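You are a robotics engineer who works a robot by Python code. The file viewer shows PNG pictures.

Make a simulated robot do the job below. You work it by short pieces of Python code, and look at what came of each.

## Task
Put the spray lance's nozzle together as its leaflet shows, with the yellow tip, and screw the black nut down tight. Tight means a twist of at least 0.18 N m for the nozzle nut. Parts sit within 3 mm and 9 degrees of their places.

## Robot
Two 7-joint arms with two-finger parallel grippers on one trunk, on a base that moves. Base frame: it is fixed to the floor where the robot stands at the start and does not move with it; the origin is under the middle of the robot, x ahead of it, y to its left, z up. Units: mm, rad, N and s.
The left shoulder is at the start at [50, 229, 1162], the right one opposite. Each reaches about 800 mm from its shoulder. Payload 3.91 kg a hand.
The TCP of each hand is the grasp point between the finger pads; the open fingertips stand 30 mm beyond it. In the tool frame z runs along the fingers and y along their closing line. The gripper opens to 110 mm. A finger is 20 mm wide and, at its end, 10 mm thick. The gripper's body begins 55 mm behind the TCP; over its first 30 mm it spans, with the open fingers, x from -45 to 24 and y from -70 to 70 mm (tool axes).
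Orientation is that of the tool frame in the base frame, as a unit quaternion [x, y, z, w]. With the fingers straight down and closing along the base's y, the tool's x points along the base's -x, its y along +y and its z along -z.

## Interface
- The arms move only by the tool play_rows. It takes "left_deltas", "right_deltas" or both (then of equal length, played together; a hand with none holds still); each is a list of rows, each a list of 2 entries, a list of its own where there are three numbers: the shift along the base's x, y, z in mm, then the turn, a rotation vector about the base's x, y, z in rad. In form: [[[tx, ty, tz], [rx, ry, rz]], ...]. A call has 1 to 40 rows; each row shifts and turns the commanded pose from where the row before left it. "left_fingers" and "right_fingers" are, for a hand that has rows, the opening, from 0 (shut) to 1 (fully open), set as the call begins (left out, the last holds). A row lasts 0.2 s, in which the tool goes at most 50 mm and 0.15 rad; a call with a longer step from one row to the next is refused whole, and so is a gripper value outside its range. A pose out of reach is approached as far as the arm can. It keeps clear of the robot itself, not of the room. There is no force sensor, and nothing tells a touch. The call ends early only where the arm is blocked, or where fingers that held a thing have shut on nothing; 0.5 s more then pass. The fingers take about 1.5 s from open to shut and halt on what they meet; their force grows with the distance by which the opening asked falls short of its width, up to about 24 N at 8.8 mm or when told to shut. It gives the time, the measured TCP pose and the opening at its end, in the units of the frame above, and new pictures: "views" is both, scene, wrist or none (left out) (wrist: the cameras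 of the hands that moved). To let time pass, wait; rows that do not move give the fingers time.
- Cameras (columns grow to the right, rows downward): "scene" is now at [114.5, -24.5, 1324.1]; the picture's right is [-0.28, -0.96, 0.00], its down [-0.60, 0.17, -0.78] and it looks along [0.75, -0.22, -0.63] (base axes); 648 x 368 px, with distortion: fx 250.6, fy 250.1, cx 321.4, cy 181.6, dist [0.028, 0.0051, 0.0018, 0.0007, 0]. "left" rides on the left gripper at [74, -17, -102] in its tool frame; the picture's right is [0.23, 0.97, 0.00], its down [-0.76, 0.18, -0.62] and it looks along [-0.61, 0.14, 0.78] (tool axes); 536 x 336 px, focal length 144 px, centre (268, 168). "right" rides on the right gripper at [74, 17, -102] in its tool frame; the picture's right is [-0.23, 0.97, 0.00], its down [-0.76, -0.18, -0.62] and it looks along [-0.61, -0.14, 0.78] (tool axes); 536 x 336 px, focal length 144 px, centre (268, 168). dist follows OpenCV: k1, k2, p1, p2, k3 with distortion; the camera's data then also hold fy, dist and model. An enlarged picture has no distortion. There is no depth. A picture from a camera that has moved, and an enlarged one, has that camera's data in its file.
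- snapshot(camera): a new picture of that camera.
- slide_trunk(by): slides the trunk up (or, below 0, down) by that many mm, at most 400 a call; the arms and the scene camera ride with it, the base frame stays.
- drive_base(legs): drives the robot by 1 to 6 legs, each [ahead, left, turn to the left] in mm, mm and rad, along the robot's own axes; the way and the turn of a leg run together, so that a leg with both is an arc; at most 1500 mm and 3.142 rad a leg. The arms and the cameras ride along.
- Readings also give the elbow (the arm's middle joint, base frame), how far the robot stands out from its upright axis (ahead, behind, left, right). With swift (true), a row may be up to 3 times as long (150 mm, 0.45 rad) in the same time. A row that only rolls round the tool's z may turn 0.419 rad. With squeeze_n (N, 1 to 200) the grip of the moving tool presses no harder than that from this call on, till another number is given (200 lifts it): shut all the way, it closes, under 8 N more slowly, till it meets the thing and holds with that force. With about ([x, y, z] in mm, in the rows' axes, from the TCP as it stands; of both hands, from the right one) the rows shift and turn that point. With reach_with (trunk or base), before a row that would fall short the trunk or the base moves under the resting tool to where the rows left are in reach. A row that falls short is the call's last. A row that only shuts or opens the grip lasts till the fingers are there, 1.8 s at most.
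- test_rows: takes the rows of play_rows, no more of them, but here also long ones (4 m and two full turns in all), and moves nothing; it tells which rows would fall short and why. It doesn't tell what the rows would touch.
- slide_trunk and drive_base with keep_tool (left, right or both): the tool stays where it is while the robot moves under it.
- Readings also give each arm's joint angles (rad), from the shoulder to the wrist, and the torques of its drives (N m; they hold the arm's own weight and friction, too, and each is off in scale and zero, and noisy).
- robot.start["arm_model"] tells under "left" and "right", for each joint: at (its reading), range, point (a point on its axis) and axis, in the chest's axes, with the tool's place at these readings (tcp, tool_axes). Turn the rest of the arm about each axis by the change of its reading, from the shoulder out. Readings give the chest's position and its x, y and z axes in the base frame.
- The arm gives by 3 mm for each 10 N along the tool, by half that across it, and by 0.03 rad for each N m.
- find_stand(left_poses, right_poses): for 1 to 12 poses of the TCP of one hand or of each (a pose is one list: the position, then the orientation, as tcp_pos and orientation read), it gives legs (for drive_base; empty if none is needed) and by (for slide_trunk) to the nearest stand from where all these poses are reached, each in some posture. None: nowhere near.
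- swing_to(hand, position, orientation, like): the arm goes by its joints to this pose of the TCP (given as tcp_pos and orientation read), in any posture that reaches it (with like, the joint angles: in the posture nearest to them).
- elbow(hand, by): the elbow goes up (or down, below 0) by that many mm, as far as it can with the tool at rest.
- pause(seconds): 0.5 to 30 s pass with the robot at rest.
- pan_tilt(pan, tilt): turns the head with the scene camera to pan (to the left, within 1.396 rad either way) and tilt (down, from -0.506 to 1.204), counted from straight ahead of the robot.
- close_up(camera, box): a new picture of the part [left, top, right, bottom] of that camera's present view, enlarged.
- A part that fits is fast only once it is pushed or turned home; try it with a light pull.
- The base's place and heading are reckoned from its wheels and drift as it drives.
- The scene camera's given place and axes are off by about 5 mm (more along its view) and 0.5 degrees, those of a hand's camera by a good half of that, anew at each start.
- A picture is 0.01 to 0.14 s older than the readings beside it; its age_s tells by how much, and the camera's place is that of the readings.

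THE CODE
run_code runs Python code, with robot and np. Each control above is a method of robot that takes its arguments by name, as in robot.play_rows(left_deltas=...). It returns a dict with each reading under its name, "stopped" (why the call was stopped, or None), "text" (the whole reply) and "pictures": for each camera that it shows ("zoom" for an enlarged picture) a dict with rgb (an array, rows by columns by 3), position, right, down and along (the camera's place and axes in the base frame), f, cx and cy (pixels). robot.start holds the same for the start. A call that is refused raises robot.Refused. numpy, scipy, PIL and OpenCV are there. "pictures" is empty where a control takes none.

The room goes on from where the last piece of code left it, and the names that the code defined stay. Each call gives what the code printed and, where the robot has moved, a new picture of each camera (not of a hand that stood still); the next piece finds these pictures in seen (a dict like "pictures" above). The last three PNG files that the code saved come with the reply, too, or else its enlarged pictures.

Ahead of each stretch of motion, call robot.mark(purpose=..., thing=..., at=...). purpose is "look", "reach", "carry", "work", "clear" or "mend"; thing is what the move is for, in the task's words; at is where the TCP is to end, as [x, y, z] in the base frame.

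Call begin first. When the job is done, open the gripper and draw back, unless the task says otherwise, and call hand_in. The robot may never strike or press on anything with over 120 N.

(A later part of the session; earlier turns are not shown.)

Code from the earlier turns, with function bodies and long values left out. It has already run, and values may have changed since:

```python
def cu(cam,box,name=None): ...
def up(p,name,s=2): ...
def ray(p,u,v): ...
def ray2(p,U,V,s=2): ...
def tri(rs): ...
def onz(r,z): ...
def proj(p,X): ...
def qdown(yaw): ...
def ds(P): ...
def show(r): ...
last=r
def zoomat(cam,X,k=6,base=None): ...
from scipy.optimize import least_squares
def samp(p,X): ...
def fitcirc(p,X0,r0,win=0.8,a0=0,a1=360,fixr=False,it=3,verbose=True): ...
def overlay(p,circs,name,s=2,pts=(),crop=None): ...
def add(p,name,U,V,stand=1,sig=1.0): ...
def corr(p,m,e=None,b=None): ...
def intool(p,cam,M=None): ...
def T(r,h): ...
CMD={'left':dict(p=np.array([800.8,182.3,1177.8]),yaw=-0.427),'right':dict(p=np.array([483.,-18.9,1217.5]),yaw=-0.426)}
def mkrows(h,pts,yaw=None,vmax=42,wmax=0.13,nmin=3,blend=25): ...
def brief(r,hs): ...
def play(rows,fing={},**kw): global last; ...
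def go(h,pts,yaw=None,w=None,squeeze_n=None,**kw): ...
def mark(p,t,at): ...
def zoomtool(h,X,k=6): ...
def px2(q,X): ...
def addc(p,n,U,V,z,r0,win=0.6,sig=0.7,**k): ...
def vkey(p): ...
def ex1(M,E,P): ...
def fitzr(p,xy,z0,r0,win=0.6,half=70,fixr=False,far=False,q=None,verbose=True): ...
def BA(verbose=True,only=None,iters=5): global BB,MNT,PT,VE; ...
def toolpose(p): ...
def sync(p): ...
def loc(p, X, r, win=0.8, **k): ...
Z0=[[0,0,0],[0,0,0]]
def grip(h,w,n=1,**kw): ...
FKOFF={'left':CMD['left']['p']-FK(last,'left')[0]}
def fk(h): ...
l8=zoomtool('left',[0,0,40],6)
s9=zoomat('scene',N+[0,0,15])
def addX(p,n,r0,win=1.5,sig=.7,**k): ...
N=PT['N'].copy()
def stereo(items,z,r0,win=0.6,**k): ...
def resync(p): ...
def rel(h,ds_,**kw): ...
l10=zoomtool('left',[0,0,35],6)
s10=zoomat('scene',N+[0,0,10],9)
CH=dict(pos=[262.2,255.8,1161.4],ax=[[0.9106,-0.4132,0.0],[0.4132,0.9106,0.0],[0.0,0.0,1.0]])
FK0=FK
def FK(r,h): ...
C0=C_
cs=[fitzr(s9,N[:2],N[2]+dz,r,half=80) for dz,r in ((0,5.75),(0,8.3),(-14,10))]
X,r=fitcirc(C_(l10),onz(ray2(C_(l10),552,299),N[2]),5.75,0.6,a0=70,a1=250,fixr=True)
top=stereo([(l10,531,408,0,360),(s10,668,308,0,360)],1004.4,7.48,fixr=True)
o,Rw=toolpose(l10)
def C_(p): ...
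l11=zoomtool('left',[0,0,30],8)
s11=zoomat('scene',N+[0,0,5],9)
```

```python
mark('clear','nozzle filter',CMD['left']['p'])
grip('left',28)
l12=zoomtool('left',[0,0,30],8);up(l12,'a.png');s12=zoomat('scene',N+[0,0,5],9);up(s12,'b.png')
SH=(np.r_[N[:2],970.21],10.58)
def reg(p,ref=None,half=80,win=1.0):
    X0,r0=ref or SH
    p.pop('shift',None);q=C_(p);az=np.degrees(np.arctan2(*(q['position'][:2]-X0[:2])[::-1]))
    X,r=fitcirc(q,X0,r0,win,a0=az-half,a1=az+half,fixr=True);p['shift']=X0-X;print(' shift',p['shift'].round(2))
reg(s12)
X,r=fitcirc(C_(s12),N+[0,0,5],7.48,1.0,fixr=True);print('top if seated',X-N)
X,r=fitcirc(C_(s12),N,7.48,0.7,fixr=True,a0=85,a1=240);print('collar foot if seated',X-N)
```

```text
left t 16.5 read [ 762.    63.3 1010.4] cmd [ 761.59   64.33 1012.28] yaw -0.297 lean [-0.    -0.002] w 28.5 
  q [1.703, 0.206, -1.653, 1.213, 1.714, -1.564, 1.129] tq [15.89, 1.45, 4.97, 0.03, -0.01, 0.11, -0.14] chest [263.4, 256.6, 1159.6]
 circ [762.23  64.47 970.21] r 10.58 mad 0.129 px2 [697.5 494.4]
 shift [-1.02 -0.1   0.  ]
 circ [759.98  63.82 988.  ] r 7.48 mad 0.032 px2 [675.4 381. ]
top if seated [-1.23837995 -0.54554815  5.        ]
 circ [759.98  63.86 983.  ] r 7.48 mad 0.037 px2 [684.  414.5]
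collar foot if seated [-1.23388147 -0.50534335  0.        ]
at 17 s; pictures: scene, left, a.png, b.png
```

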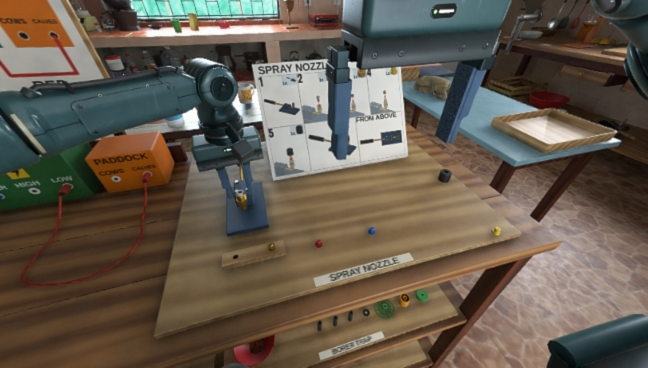

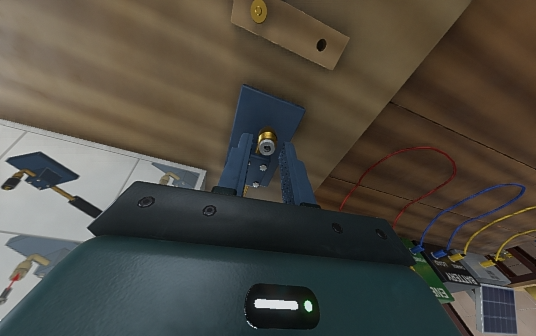

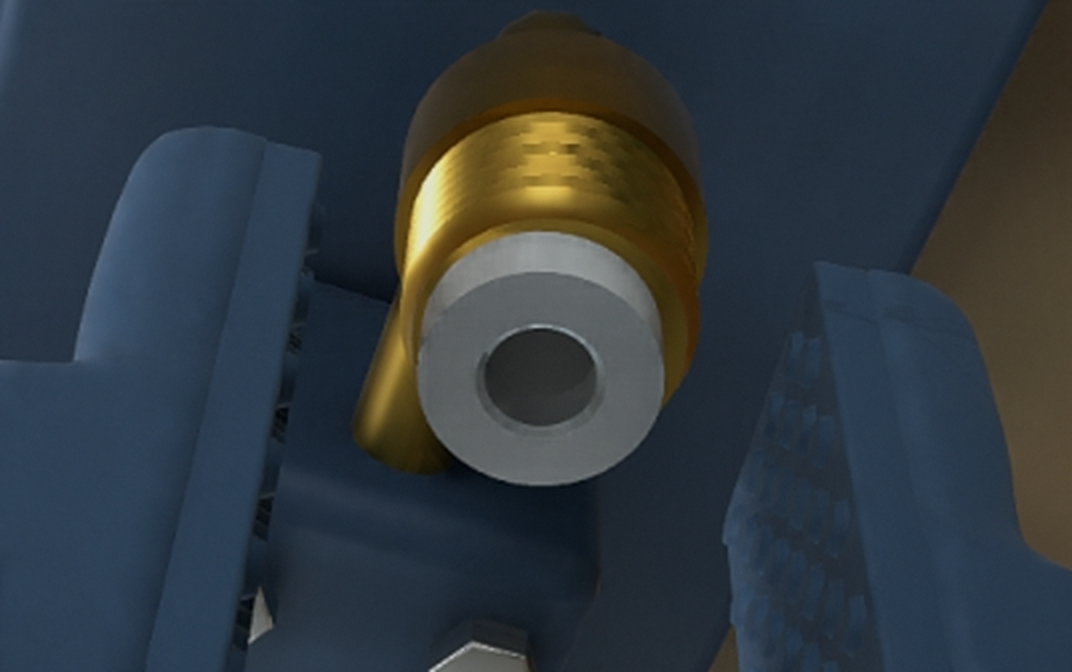

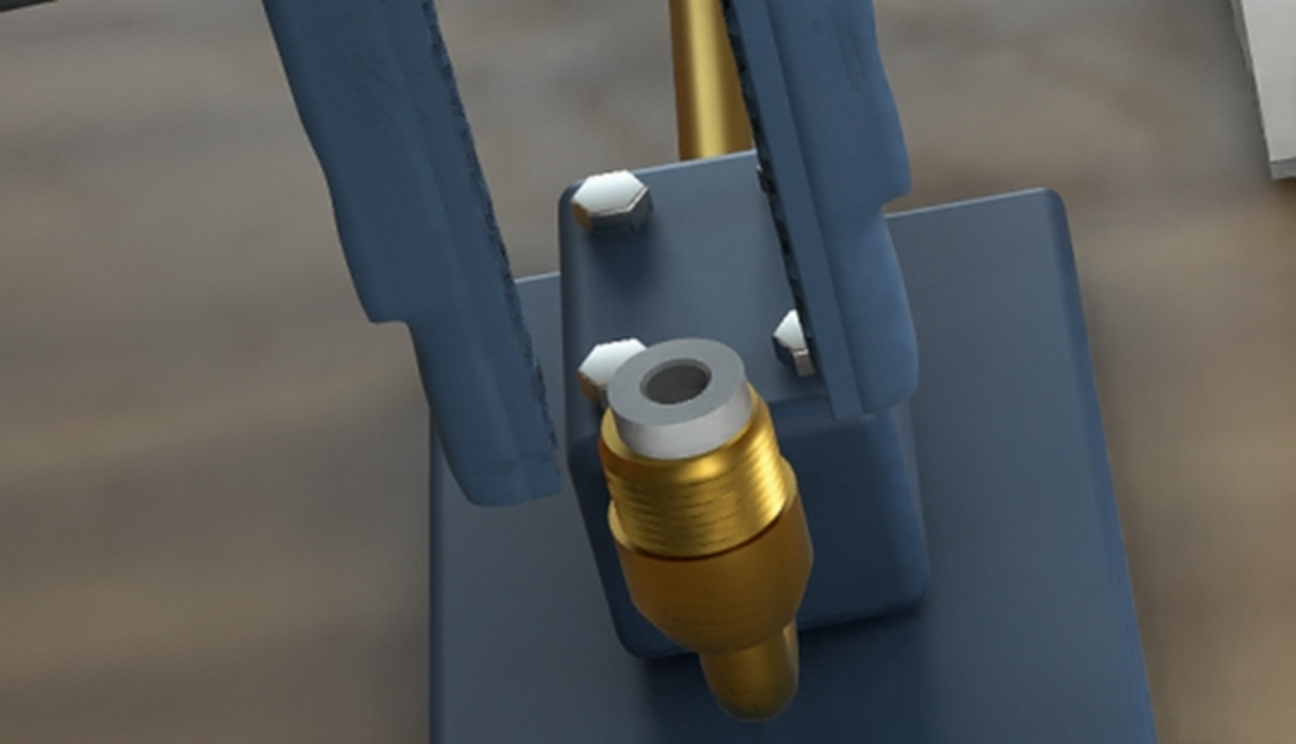

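```python
def regT(p,ref=None,zr=(925,960),verbose=True):
    ref=ref or s9;p.pop('shift',None);qr=C_(ref);q=C_(p)
    d=N-qr['position'];d[2]=0;d/=np.linalg.norm(d);l=np.array([-d[1],d[0],0])
    a,z=np.meshgrid(np.arange(-14,14,.25),np.arange(zr[0],zr[1],.25))
    P=np.r_[N[:2],0]+a[...,None]*l+z[...,None]*np.array([0,0,1.])
    from scipy.ndimage import gaussian_filter as gf
    def feat(I): I=np.log(I.clip(0)+10);return gf(I,(1.2,1.2,0))-gf(I,(6,6,0))
    A=feat(samp(qr,P))
    s=least_squares(lambda x:(feat(samp(q,P+[x[0]-5,x[1]-5,0]))-A)[6:-6,6:-6].ravel(),[5,5],diff_step=0.01,loss='soft_l1',f_scale=.03)
    p['shift']=-np.r_[s.x-5,0]
    if verbose: print(' shift',p['shift'].round(2))
regT(s10);regT(s12)
X,r=fitcirc(C_(s12),N+[0,0,5],7.48,1.0,fixr=True);print('top if seated',X-N);FT=X
Cc=PT['C'].copy();tgt=[Cc[0]+.3,Cc[1]+.3,938.6]
mark('reach','brass swirl core',tgt)
p=CMD['left']['p'].copy()
rows=mkrows('left',[[p[0],p[1],1038],[tgt[0]+20,tgt[1],1030],[tgt[0],tgt[1],990],[tgt[0],tgt[1],tgt[2]+10]],vmax=32,blend=30)+[[[0,0,z],[0,0,0]] for z in (-5,-3.5,-1.5)]
play({'left':rows});print('fk',fk('left'))
l13=zoomtool('left',[0,0,25],6);up(l13,'a.png');s13=zoomat('scene',Cc,9);up(s13,'b.png')
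o,Rw=toolpose(l13);print('tcp vis',o)
for Y in loc(l13,Cc,7.47,2.0): print(Y,Rw.T@(Y-o))
```

```text
shift [ 0.01 -0.01 -0.  ]
 shift [-0.02 -0.05 -0.  ]
 circ [760.98  63.87 988.  ] r 7.48 mad 0.030 px2 [675.4 381. ]
top if seated [-0.23974959 -0.49846613  5.        ]
left t 19.4 read [657.6  62.2 937.3] cmd [658.42  62.95 938.6 ] yaw -0.297 lean [-0.    -0.002] w 28.5 
  q [1.614, 0.202, -1.733, 1.567, 1.616, -1.417, 1.485] tq [14.3, 0.8, 5.1, 0.69, -0.08, 0.2, -0.2] chest [263.0, 255.5, 1162.3]
fk [657.27  61.91 937.35]
tcp vis [657.04188263  60.65229746 938.60479357]
 circ [656.78  61.82 915.05] r 7.45 mad 0.041 px2 [551.3 342. ]
[656.77689946  61.81519452 915.05362436] [ 0.57402794  1.08200441 23.54951964]
[657.01716245  61.79830942 914.65199535] [ 0.33900111  1.13694357 23.95084413]
at 19 s; pictures: scene, left, a.png, b.png
```

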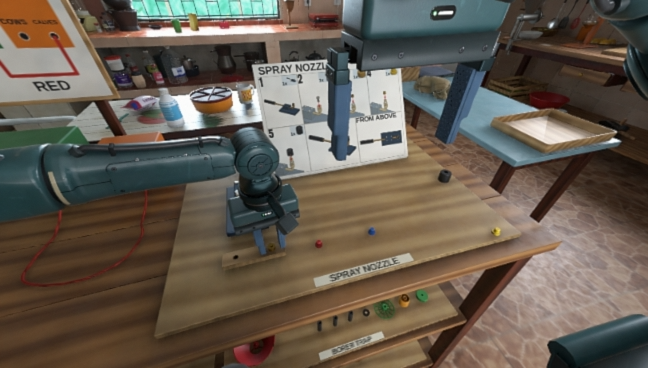

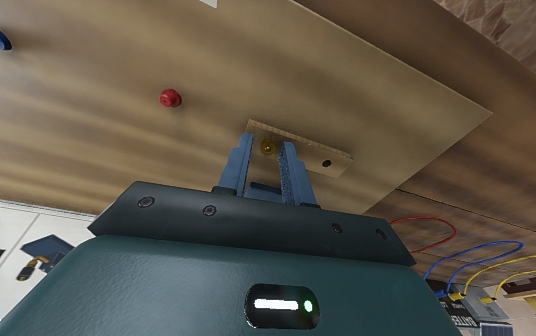

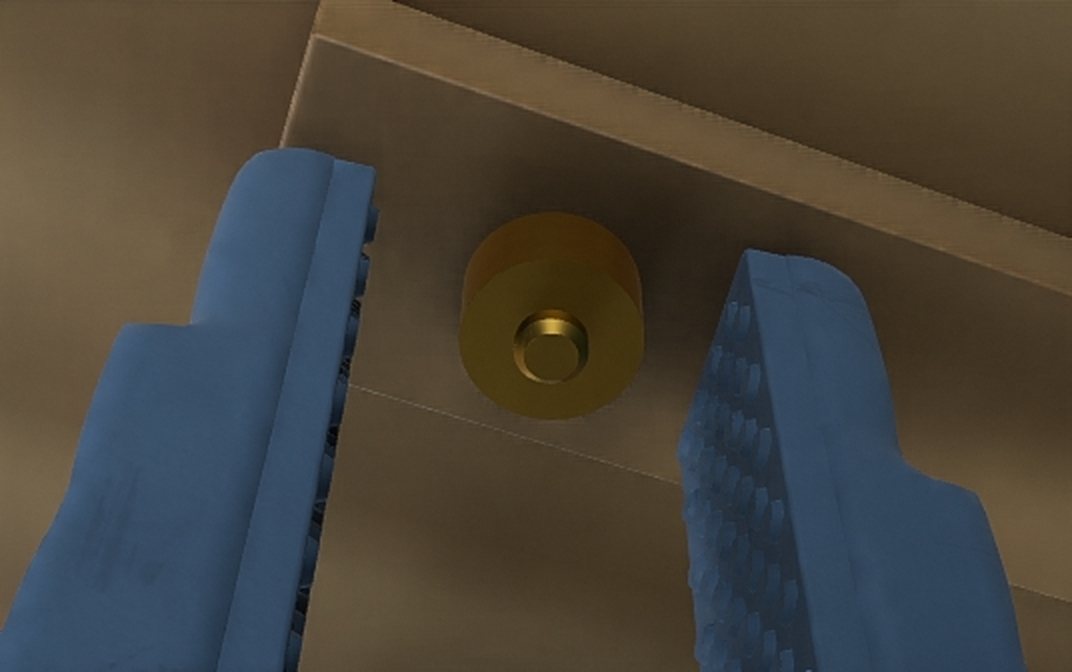

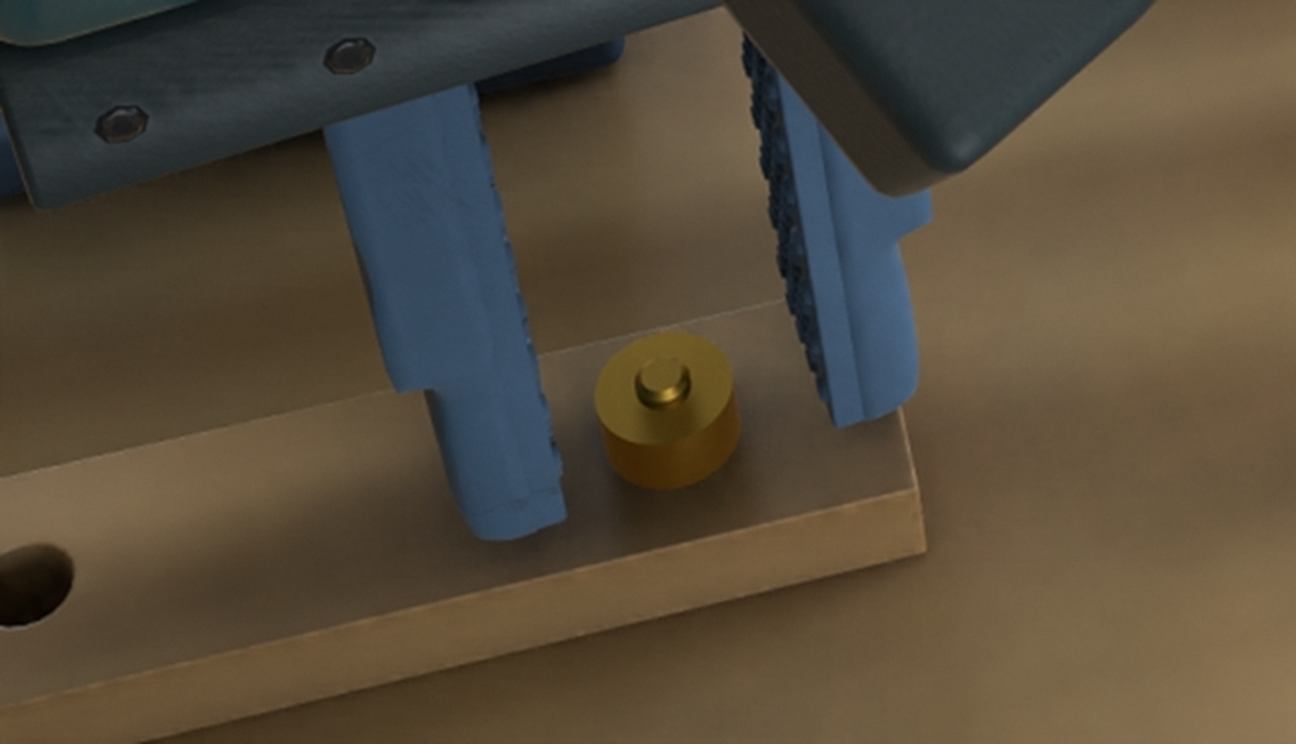

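```python
o,Rw=toolpose(l13);Y=loc(l13,Cc,7.47,2.0)[0];l13['shift']=Cc-Y;resync(l13)
play({'left':[[[0.1,0.9,-0.4],[0,0,0]]]+[Z0]*2},{'left':0},squeeze_n=12);print('fk',fk('left'))
l14=zoomtool('left',[0,0,25],6);o,Rw=toolpose(l14);print('in tool',Rw.T@(loc(l14,o+Rw@[0,0,23],7.47,1.5)[1]-o))
up(l14,'a.png');s14=zoomat('scene',Cc,9);up(s14,'b.png')
```

```text
circ [656.78  61.82 915.05] r 7.45 mad 0.041 px2 [551.3 342. ]
sync [-0.04 -1.46  0.  ] lean [-0.0014 -0.0017]
left t 20.9 read [659.5  62.6 938.6] cmd [658.48  62.39 938.2 ] yaw -0.297 lean [-0.    -0.002] w 14.1 
  q [1.614, 0.206, -1.731, 1.569, 1.614, -1.417, 1.484] tq [14.61, 0.49, 5.58, 0.7, 0.02, 0.14, -0.16] chest [263.0, 255.5, 1162.3]
fk [659.48  62.05 939.25]
 circ [658.79  62.18 916.59] r 7.43 mad 0.042 px2 [535.7 336.2]
in tool [ 0.74365998 -0.25025937 23.65652133]
at 21 s; pictures: scene, left, a.png, b.png
```

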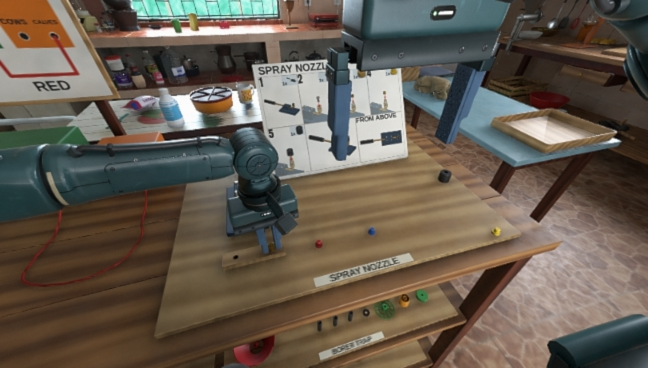

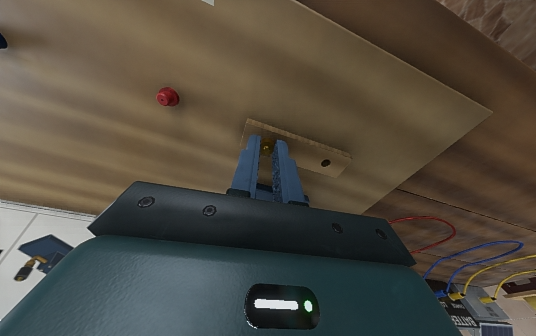

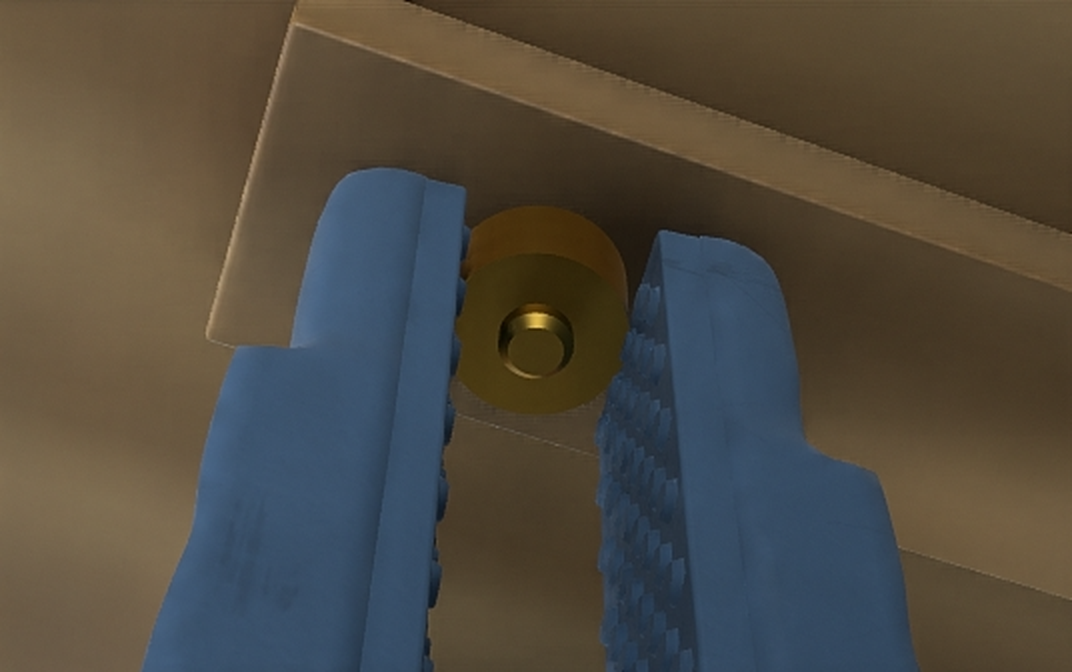

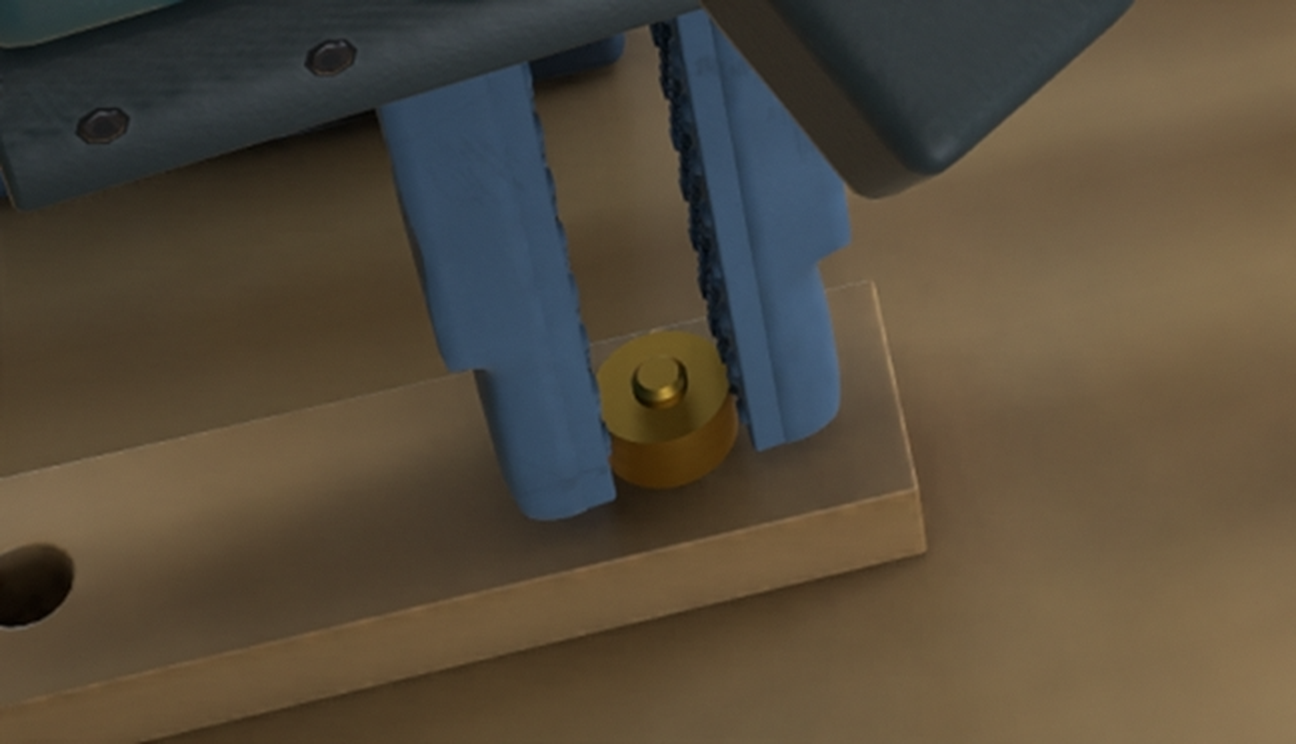

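```python
tgt=[FT[0]+0.8,FT[1]-0.4,1033]
mark('carry','brass swirl core',[tgt[0],tgt[1],1019.7])
def carry(h,pts,first=(2,5,10),end=(-4,-2,-1),**kw):
    p=CMD[h]['p'].copy();CMD[h]['p']=p+[0,0,sum(first)]
    pts=[np.array(x,float) for x in pts];pts[-1]=pts[-1]-[0,0,sum(end)]
    rows=[[[0,0,z],[0,0,0]] for z in first]+mkrows(h,pts,**kw)+[[[0,0,z],[0,0,0]] for z in end]
    CMD[h]['p']=p;return rows
p=CMD['left']['p'].copy()
play({'left':carry('left',[[p[0],p[1],1055],[tgt[0],tgt[1],1055],tgt],vmax=30,blend=45)});print('fk',fk('left'))
l15=zoomtool('left',[0,0,38],6);up(l15,'a.png');s15=zoomat('scene',N+[0,0,8],8);up(s15,'b.png')
```

```text
left t 24.4 read [ 761.7   63.8 1032.1] cmd [ 761.78   63.47 1033.  ] yaw -0.297 lean [-0.    -0.002] w 14.1 
  q [1.735, 0.204, -1.641, 1.201, 1.735, -1.595, 1.122] tq [15.96, 1.15, 5.04, 0.18, -0.1, 0.16, -0.15] chest [263.0, 255.5, 1162.4]
fk [ 763.27   64.11 1032.86]
at 24 s; pictures: scene, left, a.png, b.png
```

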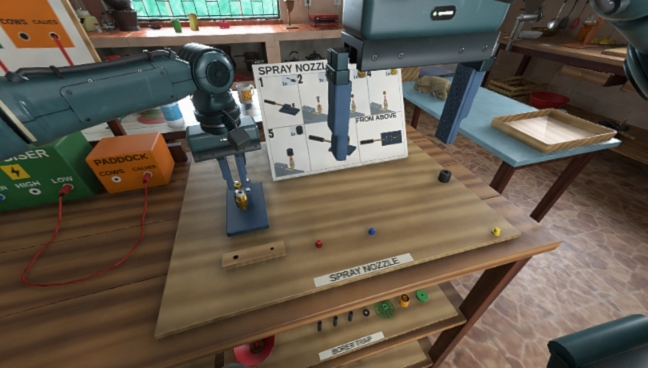

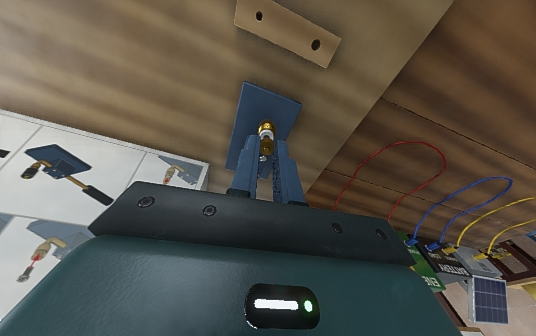

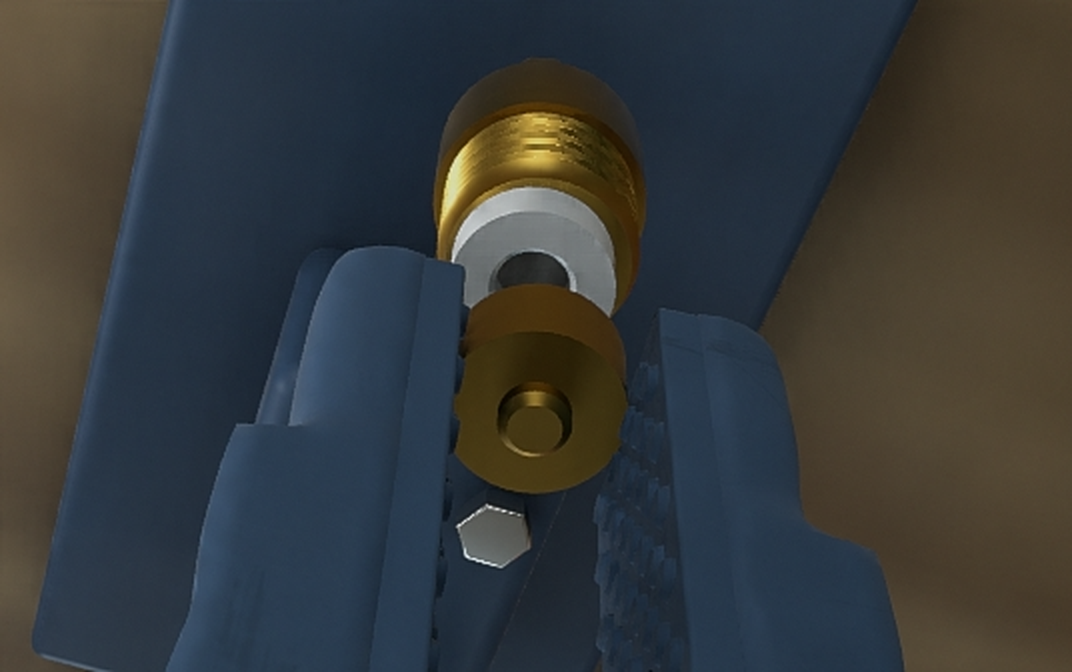

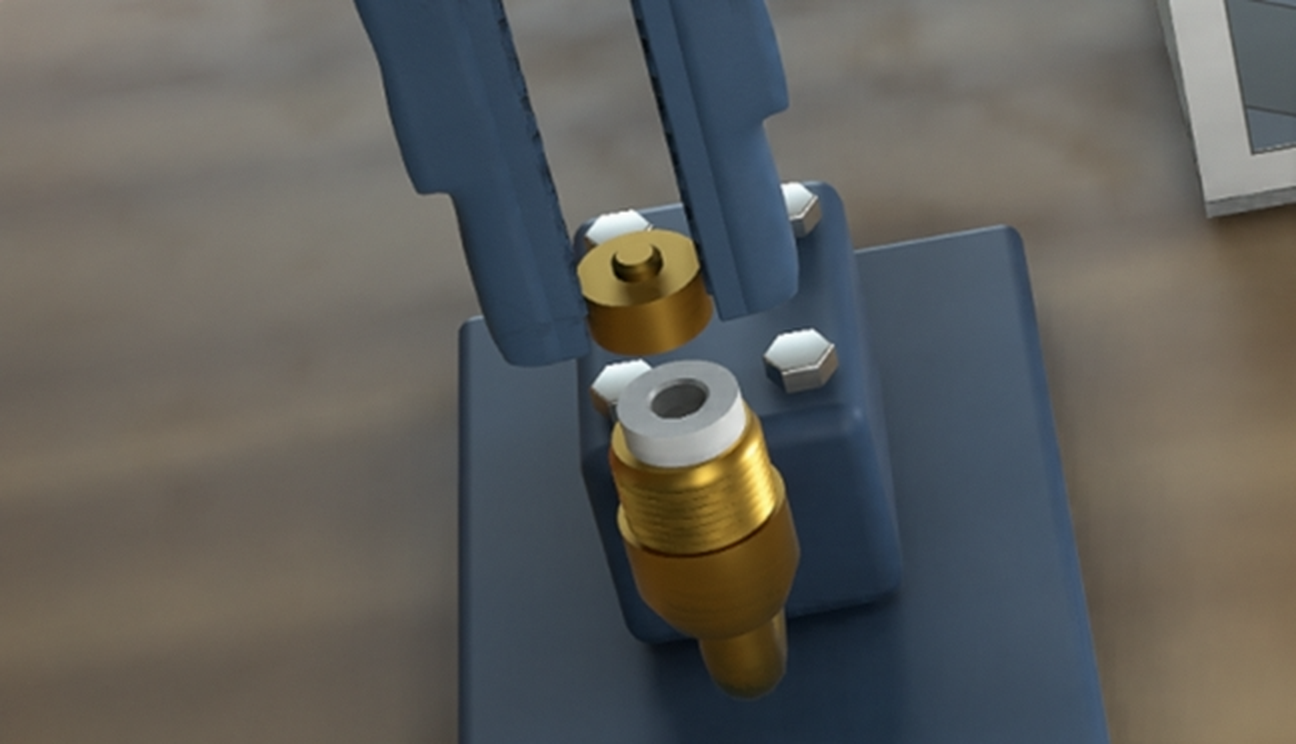

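```python
regT(s15);FT,_=fitcirc(C_(s15),FT,7.48,0.6,fixr=True)
def regC(p,X0,r0,U=None,V=None,win=0.6,**k):
    p.pop('shift',None);q=C_(p);X,r=fitcirc(q,X0 if U is None else onz(ray2(q,U,V),X0[2]),r0,win,fixr=True,**k);p['shift']=X0-X;print(' shift',p['shift'].round(2))
regC(l15,FT,7.48,532,286,a0=70,a1=250)
top=stereo([(l15,536,413,0,360),(s15,639,267,0,360)],1009.3,7.47,fixr=True)
pin=stereo([(l15,535,426,0,360),(s15,635,255,0,360)],1011.7,2.2,0.4,fixr=True)
o,Rw=toolpose(l15);print('tcp',o,'top in tool',Rw.T@(top-o),'top-FT',top-FT,'pin-FT',pin-FT)
cs=[(top,7.47),(top-[0,0,8],7.47),(FT,7.48),(FT,3.9),(FT-[0,0,5],7.48)]
overlay(C_(l15),cs,'a.png');overlay(C_(s15),cs,'b.png');
```

```text
shift [-0.17  0.1  -0.  ]
 circ [760.91  63.93 988.  ] r 7.48 mad 0.040 px2 [677.1 397.9]
 circ [761.17  63.89 988.  ] r 7.48 mad 0.020 px2 [532.2 289.2]
 shift [-0.26  0.05  0.  ]
 circ [ 761.24   64.34 1009.3 ] r 7.47 mad 0.038 px2 [534.6 414.6]
 circ [ 761.4   64.3 1009.3] r 7.47 mad 0.096 px2 [637.7 267.1]
=> [ 761.13   64.37 1009.5 ] [0.02, 0.02]
 circ [ 761.16   64.34 1011.7 ] r 2.20 mad 0.020 px2 [534.2 429.4]
 circ [ 761.15   64.39 1011.7 ] r 2.20 mad 0.037 px2 [633.9 253.3]
=> [ 761.2    64.35 1011.65] [0.02, 0.02]
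tcp [ 761.94721689   64.39613278 1033.08760154] top in tool [ 0.74577226 -0.22612414 23.58887242] top-FT [ 0.22160187  0.43576558 21.49503026] pin-FT [ 0.29119773  0.42384007 23.64451943]
at 24 s; pictures: a.png, b.png
```

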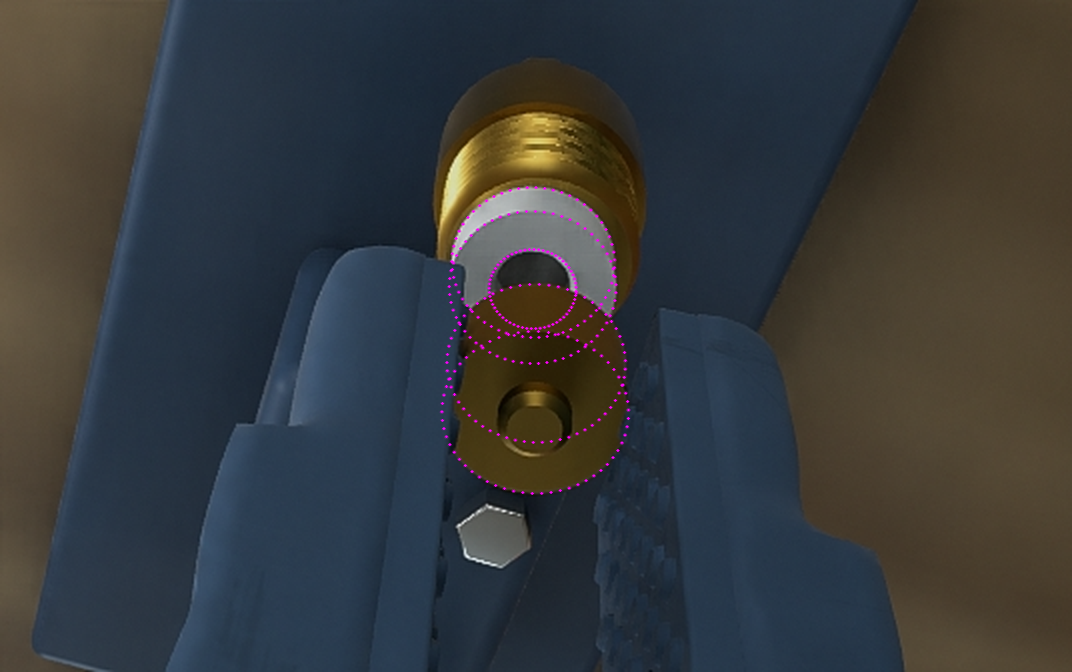

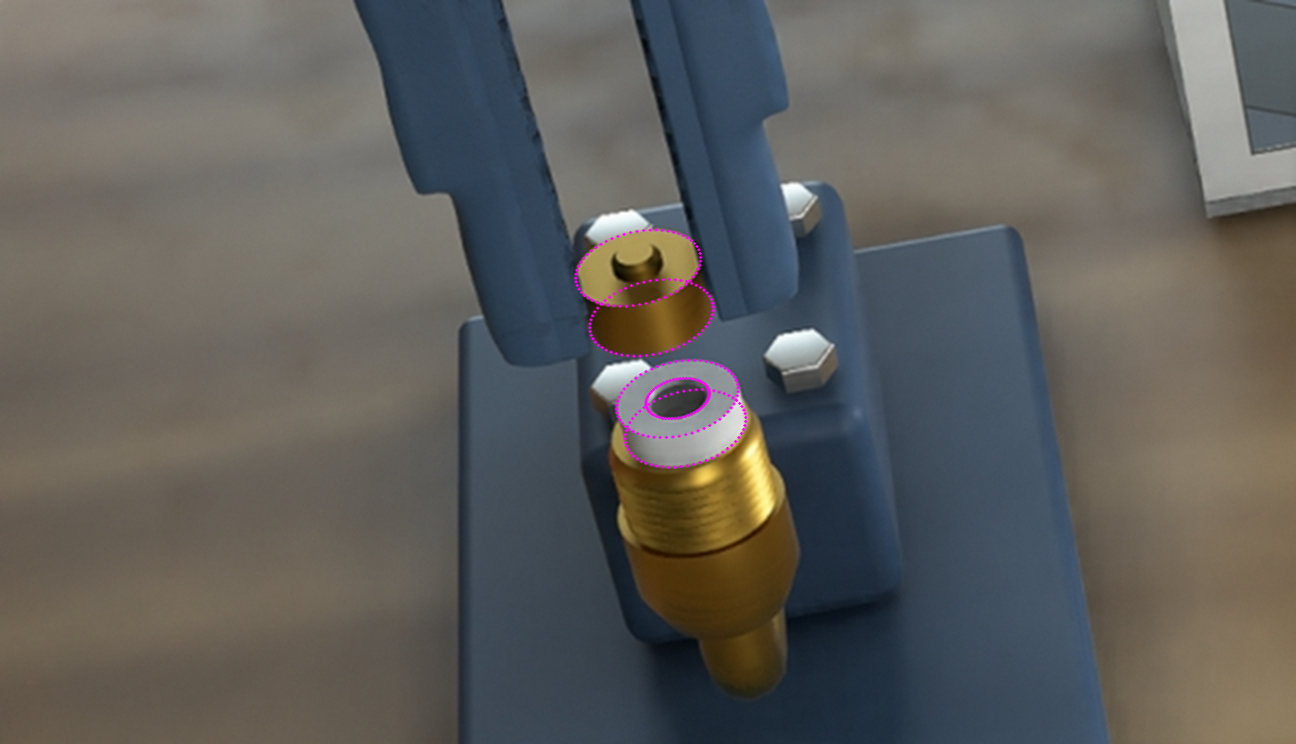

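```python
resync(l15);o,Rw=toolpose(l15);INT=Rw.T@(top-o)
def meas_core():
    global l16,s16
    l16=zoomtool('left',[0,0,32],7);s16=zoomat('scene',N+[0,0,5],8);up(l16,'a.png');up(s16,'b.png')
    regT(s16);regT(l16,l15,(945,968))
    o,Rw=toolpose(l16);g=o+Rw@INT
    t=stereo([(l16,*px2(C_(l16),g),0,360),(s16,*px2(C_(s16),g),0,360)],g[2],7.47,1.0,fixr=True)
    print('top-FT',(t-FT).round(2),'by hand camera',(g-FT).round(2));return t-FT
rel('left',[[0,.1,-1.2],[-.1,.1,-2.4],[-.1,0,-2.6],[0,0,-2],[0,0,-1]])
d=meas_core()
if np.hypot(*d[:2])<0.9:
    g=d[2]-8+0.2
    rel('left',[[-d[0]*.5,-d[1]*.5,-g*.25],[0,0,-g*.3],[0,0,-g*.25],[0,0,-g*.2]]);d=meas_core()
```

```text
sync [0.17 0.93 0.09] lean [-0.0016 -0.0014]
left t 25.7 read [ 761.8   64.6 1022.6] cmd [ 761.75   64.6  1023.89] yaw -0.297 lean [-0.    -0.002] w 14.1 
  q [1.719, 0.206, -1.644, 1.208, 1.724, -1.581, 1.126] tq [16.0, 0.77, 4.98, -0.1, 0.02, 0.11, -0.18] chest [263.0, 255.5, 1162.4]
fk [ 761.4    63.95 1024.22]
 shift [-0.12  0.   -0.  ]
 shift [-1.5   1.42 -0.  ]
 circ [ 759.66   64.54 1001.53] r 7.47 mad 0.028 px2 [534.5 387.1]
 circ [ 759.49   64.72 1001.53] r 7.47 mad 0.060 px2 [648.1 305.7]
=> [ 759.88   64.56 1001.19] [0.04, 0.04]
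top-FT [-1.03  0.63 13.19] by hand camera [-1.26  0.66 13.52]
at 26 s; pictures: scene, left, a.png, b.png
```

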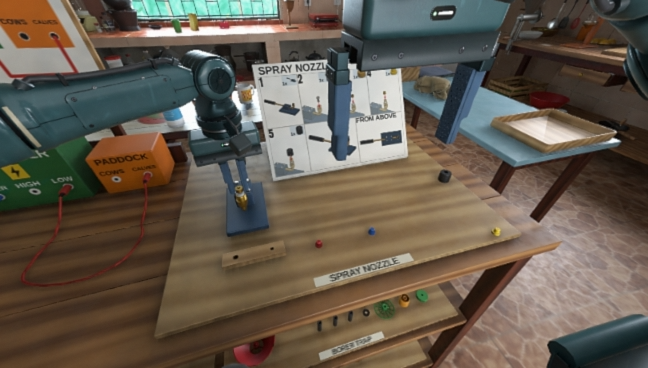

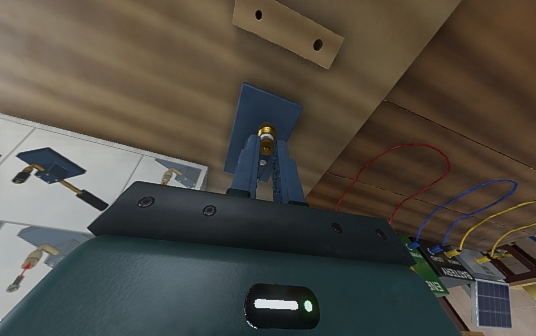

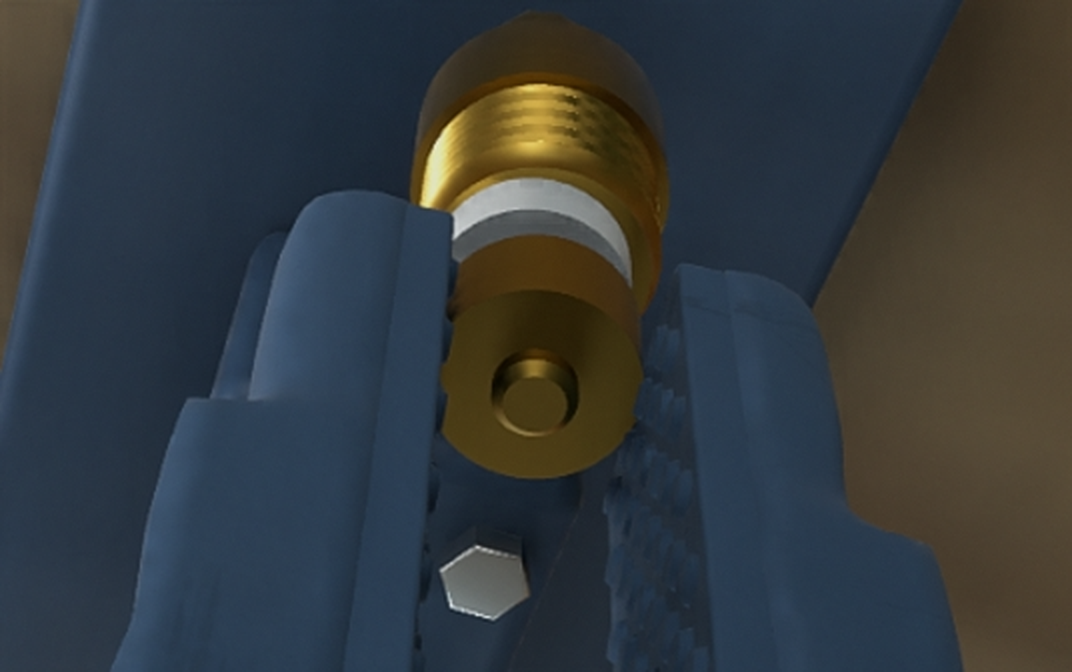

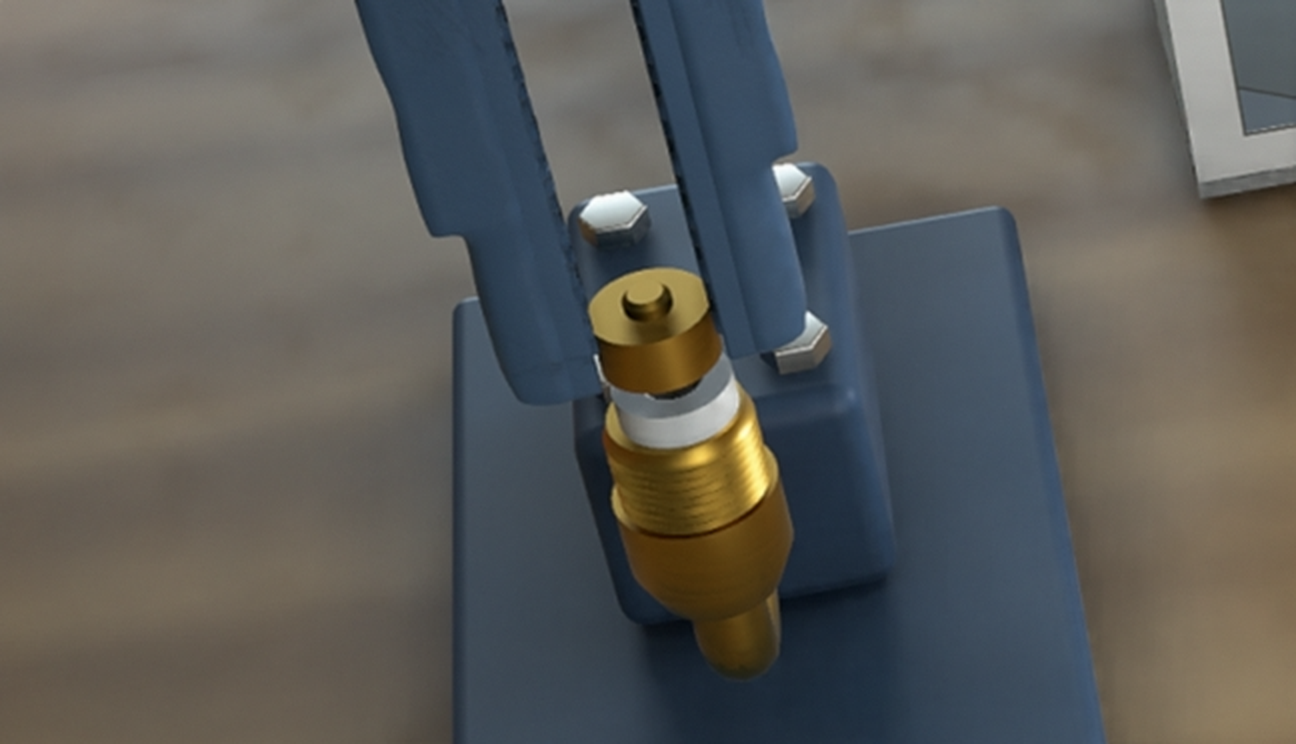

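```python
def meas_core(new=True):
    global l16,s16
    if new: l16=zoomtool('left',[0,0,32],7);s16=zoomat('scene',N+[0,0,5],8);up(l16,'a.png');up(s16,'b.png')
    regT(s16);regT(l16,l15,(945,968));U,V=px2(C_(l16),FT-[0,0,5]);regC(l16,FT-[0,0,5],7.48,U,V,a0=100,a1=225,win=.7)
    o,Rw=toolpose(l16);g=o+Rw@INT
    t=stereo([(l16,*px2(C_(l16),g),0,360),(s16,*px2(C_(s16),g),0,360)],g[2],7.47,1.0,fixr=True)
    print('top-FT',(t-FT).round(2),'by hand camera',(g-FT).round(2));return t-FT
d=meas_core(False)
```

```text
shift [-0.12  0.   -0.  ]
 shift [-1.5   1.42 -0.  ]
 circ [761.82  62.67 983.  ] r 7.48 mad 0.017 px2 [531.7 269.2]
 shift [-0.91  1.26  0.  ]
 circ [ 760.25   64.38 1001.53] r 7.47 mad 0.028 px2 [534.5 387.1]
 circ [ 759.5    64.72 1001.53] r 7.47 mad 0.060 px2 [648.1 305.7]
=> [ 760.92   64.31 1000.39] [0.01, 0.01]
top-FT [ 0.01  0.38 12.39] by hand camera [-0.67  0.49 13.52]
at 26 s; pictures: none, as the robot has not moved
```

```python
rel('left',[[0.15,-.15,-1.2],[0,0,-1.4],[0,0,-1.2],[0,0,-.9]]);d=meas_core()
```

```text
left t 26.7 read [ 762.1   64.3 1018.4] cmd [ 761.9    64.45 1019.19] yaw -0.299 lean [0. 0.] w 14.1 
  q [1.712, 0.206, -1.648, 1.211, 1.717, -1.574, 1.127] tq [15.58, 1.59, 4.5, 0.35, -0.04, 0.14, -0.14] chest [263.0, 255.5, 1162.4]
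fk [ 761.46   63.89 1019.54]
 shift [-0.14  0.01 -0.  ]
 shift [-0.38  0.56 -0.  ]
 circ [760.85  62.65 983.  ] r 7.48 mad 0.188 px2 [522.9 309.4]
 shift [0.06 1.28 0.  ]
 circ [760.33  64.95 995.14] r 7.47 mad 0.028 px2 [534.6 387.1]
 circ [761.41  63.92 995.14] r 7.47 mad 0.086 px2 [657.7 334.4]
=> [758.94  64.87 997.28] [0.22, 0.22]
top-FT [-1.97  0.94  9.27] by hand camera [-0.58  1.06  7.14]
at 27 s; pictures: scene, left, a.png, b.png
```

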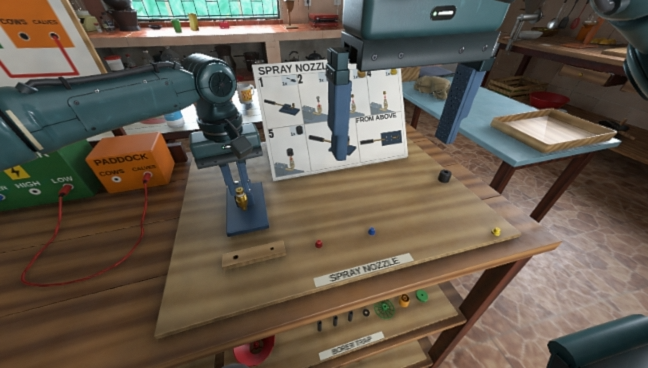

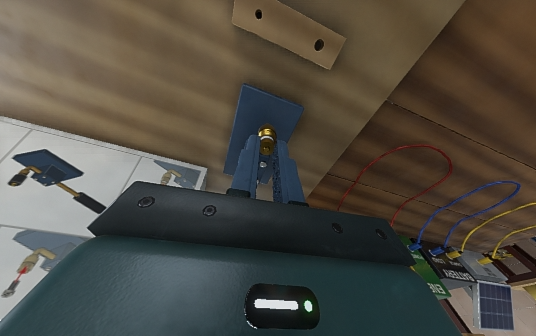

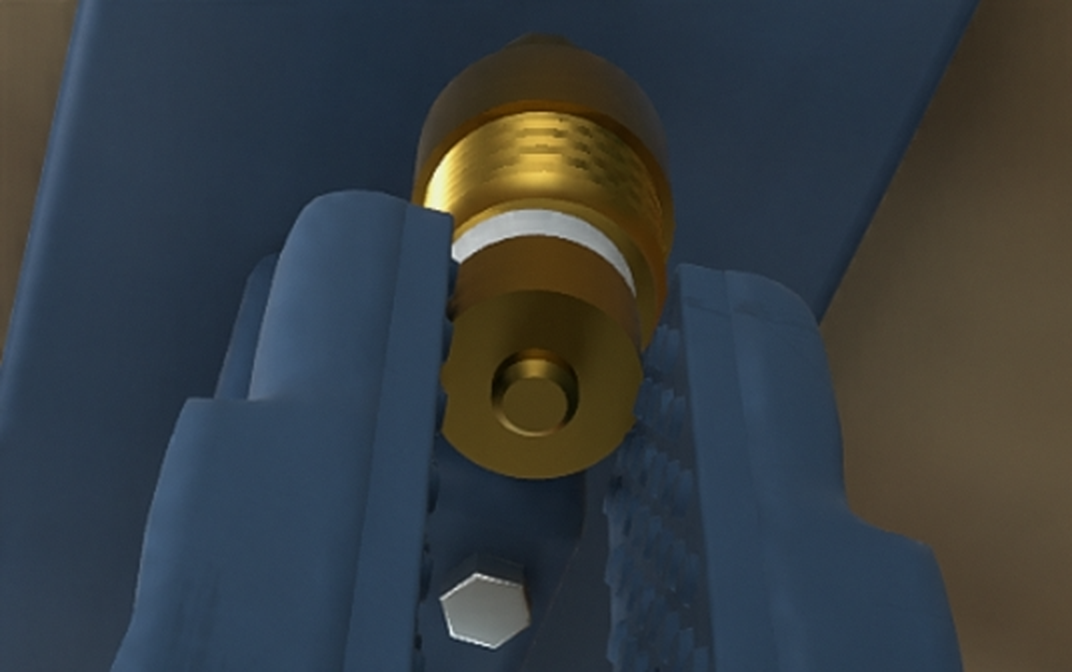

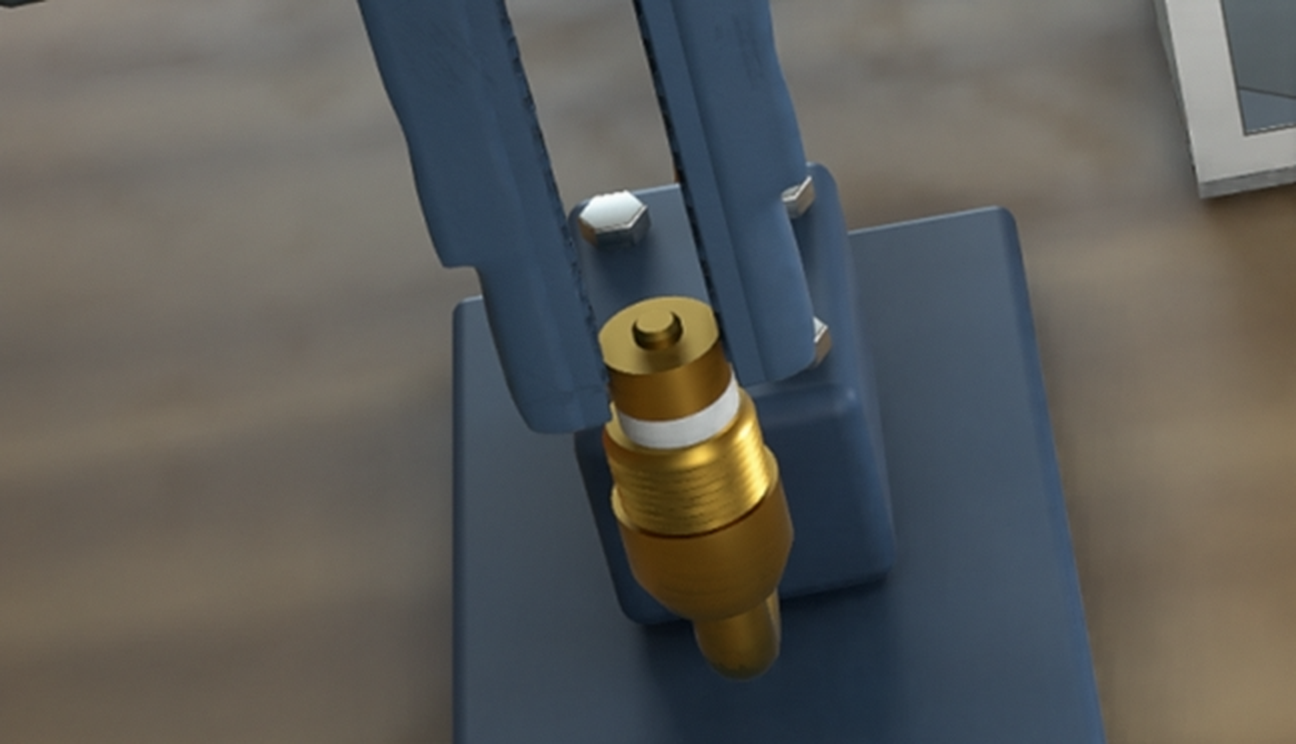

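```python
mark('clear','brass swirl core',CMD['left']['p'])
grip('left',32)
l17=zoomtool('left',[0,0,32],7);s17=zoomat('scene',N+[0,0,5],9);up(l17,'a.png');up(s17,'b.png')
regT(s17);CT,_=fitcirc(C_(s17),FT+[0,0,8],7.47,0.9,fixr=True);print(CT-N)
Yt=PT['Y'].copy()
def dl(h,seq):
    p=CMD[h]['p'];y=CMD[h]['yaw'];out=[]
    for P,Y in seq: out.append([(np.array(P)-p).tolist(),[0,0,Y-y]]);p=np.array(P,float);y=Y
    return out
seq=[([Yt[0],Yt[1],960],-1.1),([Yt[0],Yt[1],929],-1.1),([Yt[0],Yt[1],1060],-1.1),([761,64,1060],-.3),([761,64,1025],-.3),([761,64,1060],-.3),([563,-424,1000],-.8),([563,-424,930],-.8),([761,64,1070],0.9),([761,64,1010],0.9),([761,64,1010],-4.2)]
for k in (2,5,8,10,11): print(k,robot.test_rows(right_deltas=dl('right',seq[:k]))['text'])
print(last['text'])
```

```text
left t 27.5 read [ 762.1   64.3 1018.4] cmd [ 761.9    64.45 1019.19] yaw -0.299 lean [0. 0.] w 31.9 
  q [1.712, 0.206, -1.648, 1.211, 1.717, -1.574, 1.127] tq [16.09, 1.44, 4.69, -0.17, 0.0, 0.14, -0.15] chest [263.0, 255.5, 1162.4]
 shift [-0.09 -0.02 -0.  ]
 circ [760.4   64.16 996.  ] r 7.47 mad 0.049 px2 [660.1 330.9]
[-0.81968016 -0.20638322 13.        ]
2 every row is in reach
5 right hand would fall short: row 4, 5 (row 4: the arm would meet the other arm; short by 98.0 mm and 0.14 rad; no clear posture reaches the last pose from here; it does with the base 100.0 mm ahead and 0.0 to the left; with reach_with the robot looks for a place from which the rows are in reach)
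8 right hand would fall short: row 4, 5, 6, 7 (row 4: the arm would meet the other arm; short by 98.0 mm and 0.14 rad; another posture of the arm reaches the last pose; with reach_with the robot looks for a place from which the rows are in reach)
10 right hand would fall short: row 4, 5, 6, 7, 9, 10 (row 4: the arm would meet the other arm; short by 98.0 mm and 0.14 rad; no clear posture reaches the last pose from here; it does with the base 71.0 mm ahead and 71.0 to the left; with reach_with the robot looks for a place from which the rows are in reach)
11 right hand would fall short: row 4, 5, 6, 7, 9, 10, 11 (row 4: the arm would meet the other arm; short by 98.0 mm and 0.14 rad; the last pose is in reach with the trunk moved by -200.0 mm; with reach_with the robot looks for a place from which the rows are in reach)
time: 27.5
left_tcp_pos: [762.1, 64.3, 1018.4]
left_orientation: [0.149, 0.989, 0.0, 0.0]
left_gripper_width: 31.9
left_joint angles: [1.712, 0.206, -1.648, 1.211, 1.717, -1.574, 1.127]
left_joint torques: [16.09, 1.44, 4.69, -0.17, 0.0, 0.14, -0.15]
left_elbow: [699.3, 360.9, 1204.9]
right_tcp_pos: [483.0, -18.7, 1218.0]
right_orientation: [0.211, 0.977, 0.001, 0.0]
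right_gripper_width: 109.9
right_joint angles: [1.998, 0.735, -1.185, 1.986, -0.956, 2.009, -1.684]
right_joint torques: [9.13, -1.8, 4.7, -4.03, 0.25, 0.0, 0.09]
right_elbow: [334.4, -240.0, 1269.4]
left joints allow a turn about the tool's z of: [4.014, -1.92]
trunk travel left (down, up): [-382.0, 121.0]
robot x, y, heading: [261.6, 257.1, -0.424]
stands out: [580.0, 295.0, 337.0, 490.0]
chest position: [263.0, 255.5, 1162.4]
chest axes: [[0.9106, -0.4132, 0.0], [0.4132, 0.9106, 0.0], [0.0, 0.0, 1.0]]
head pan, tilt: [-0.279, 0.675]
at 28 s; pictures: scene, left, a.png, b.png
```

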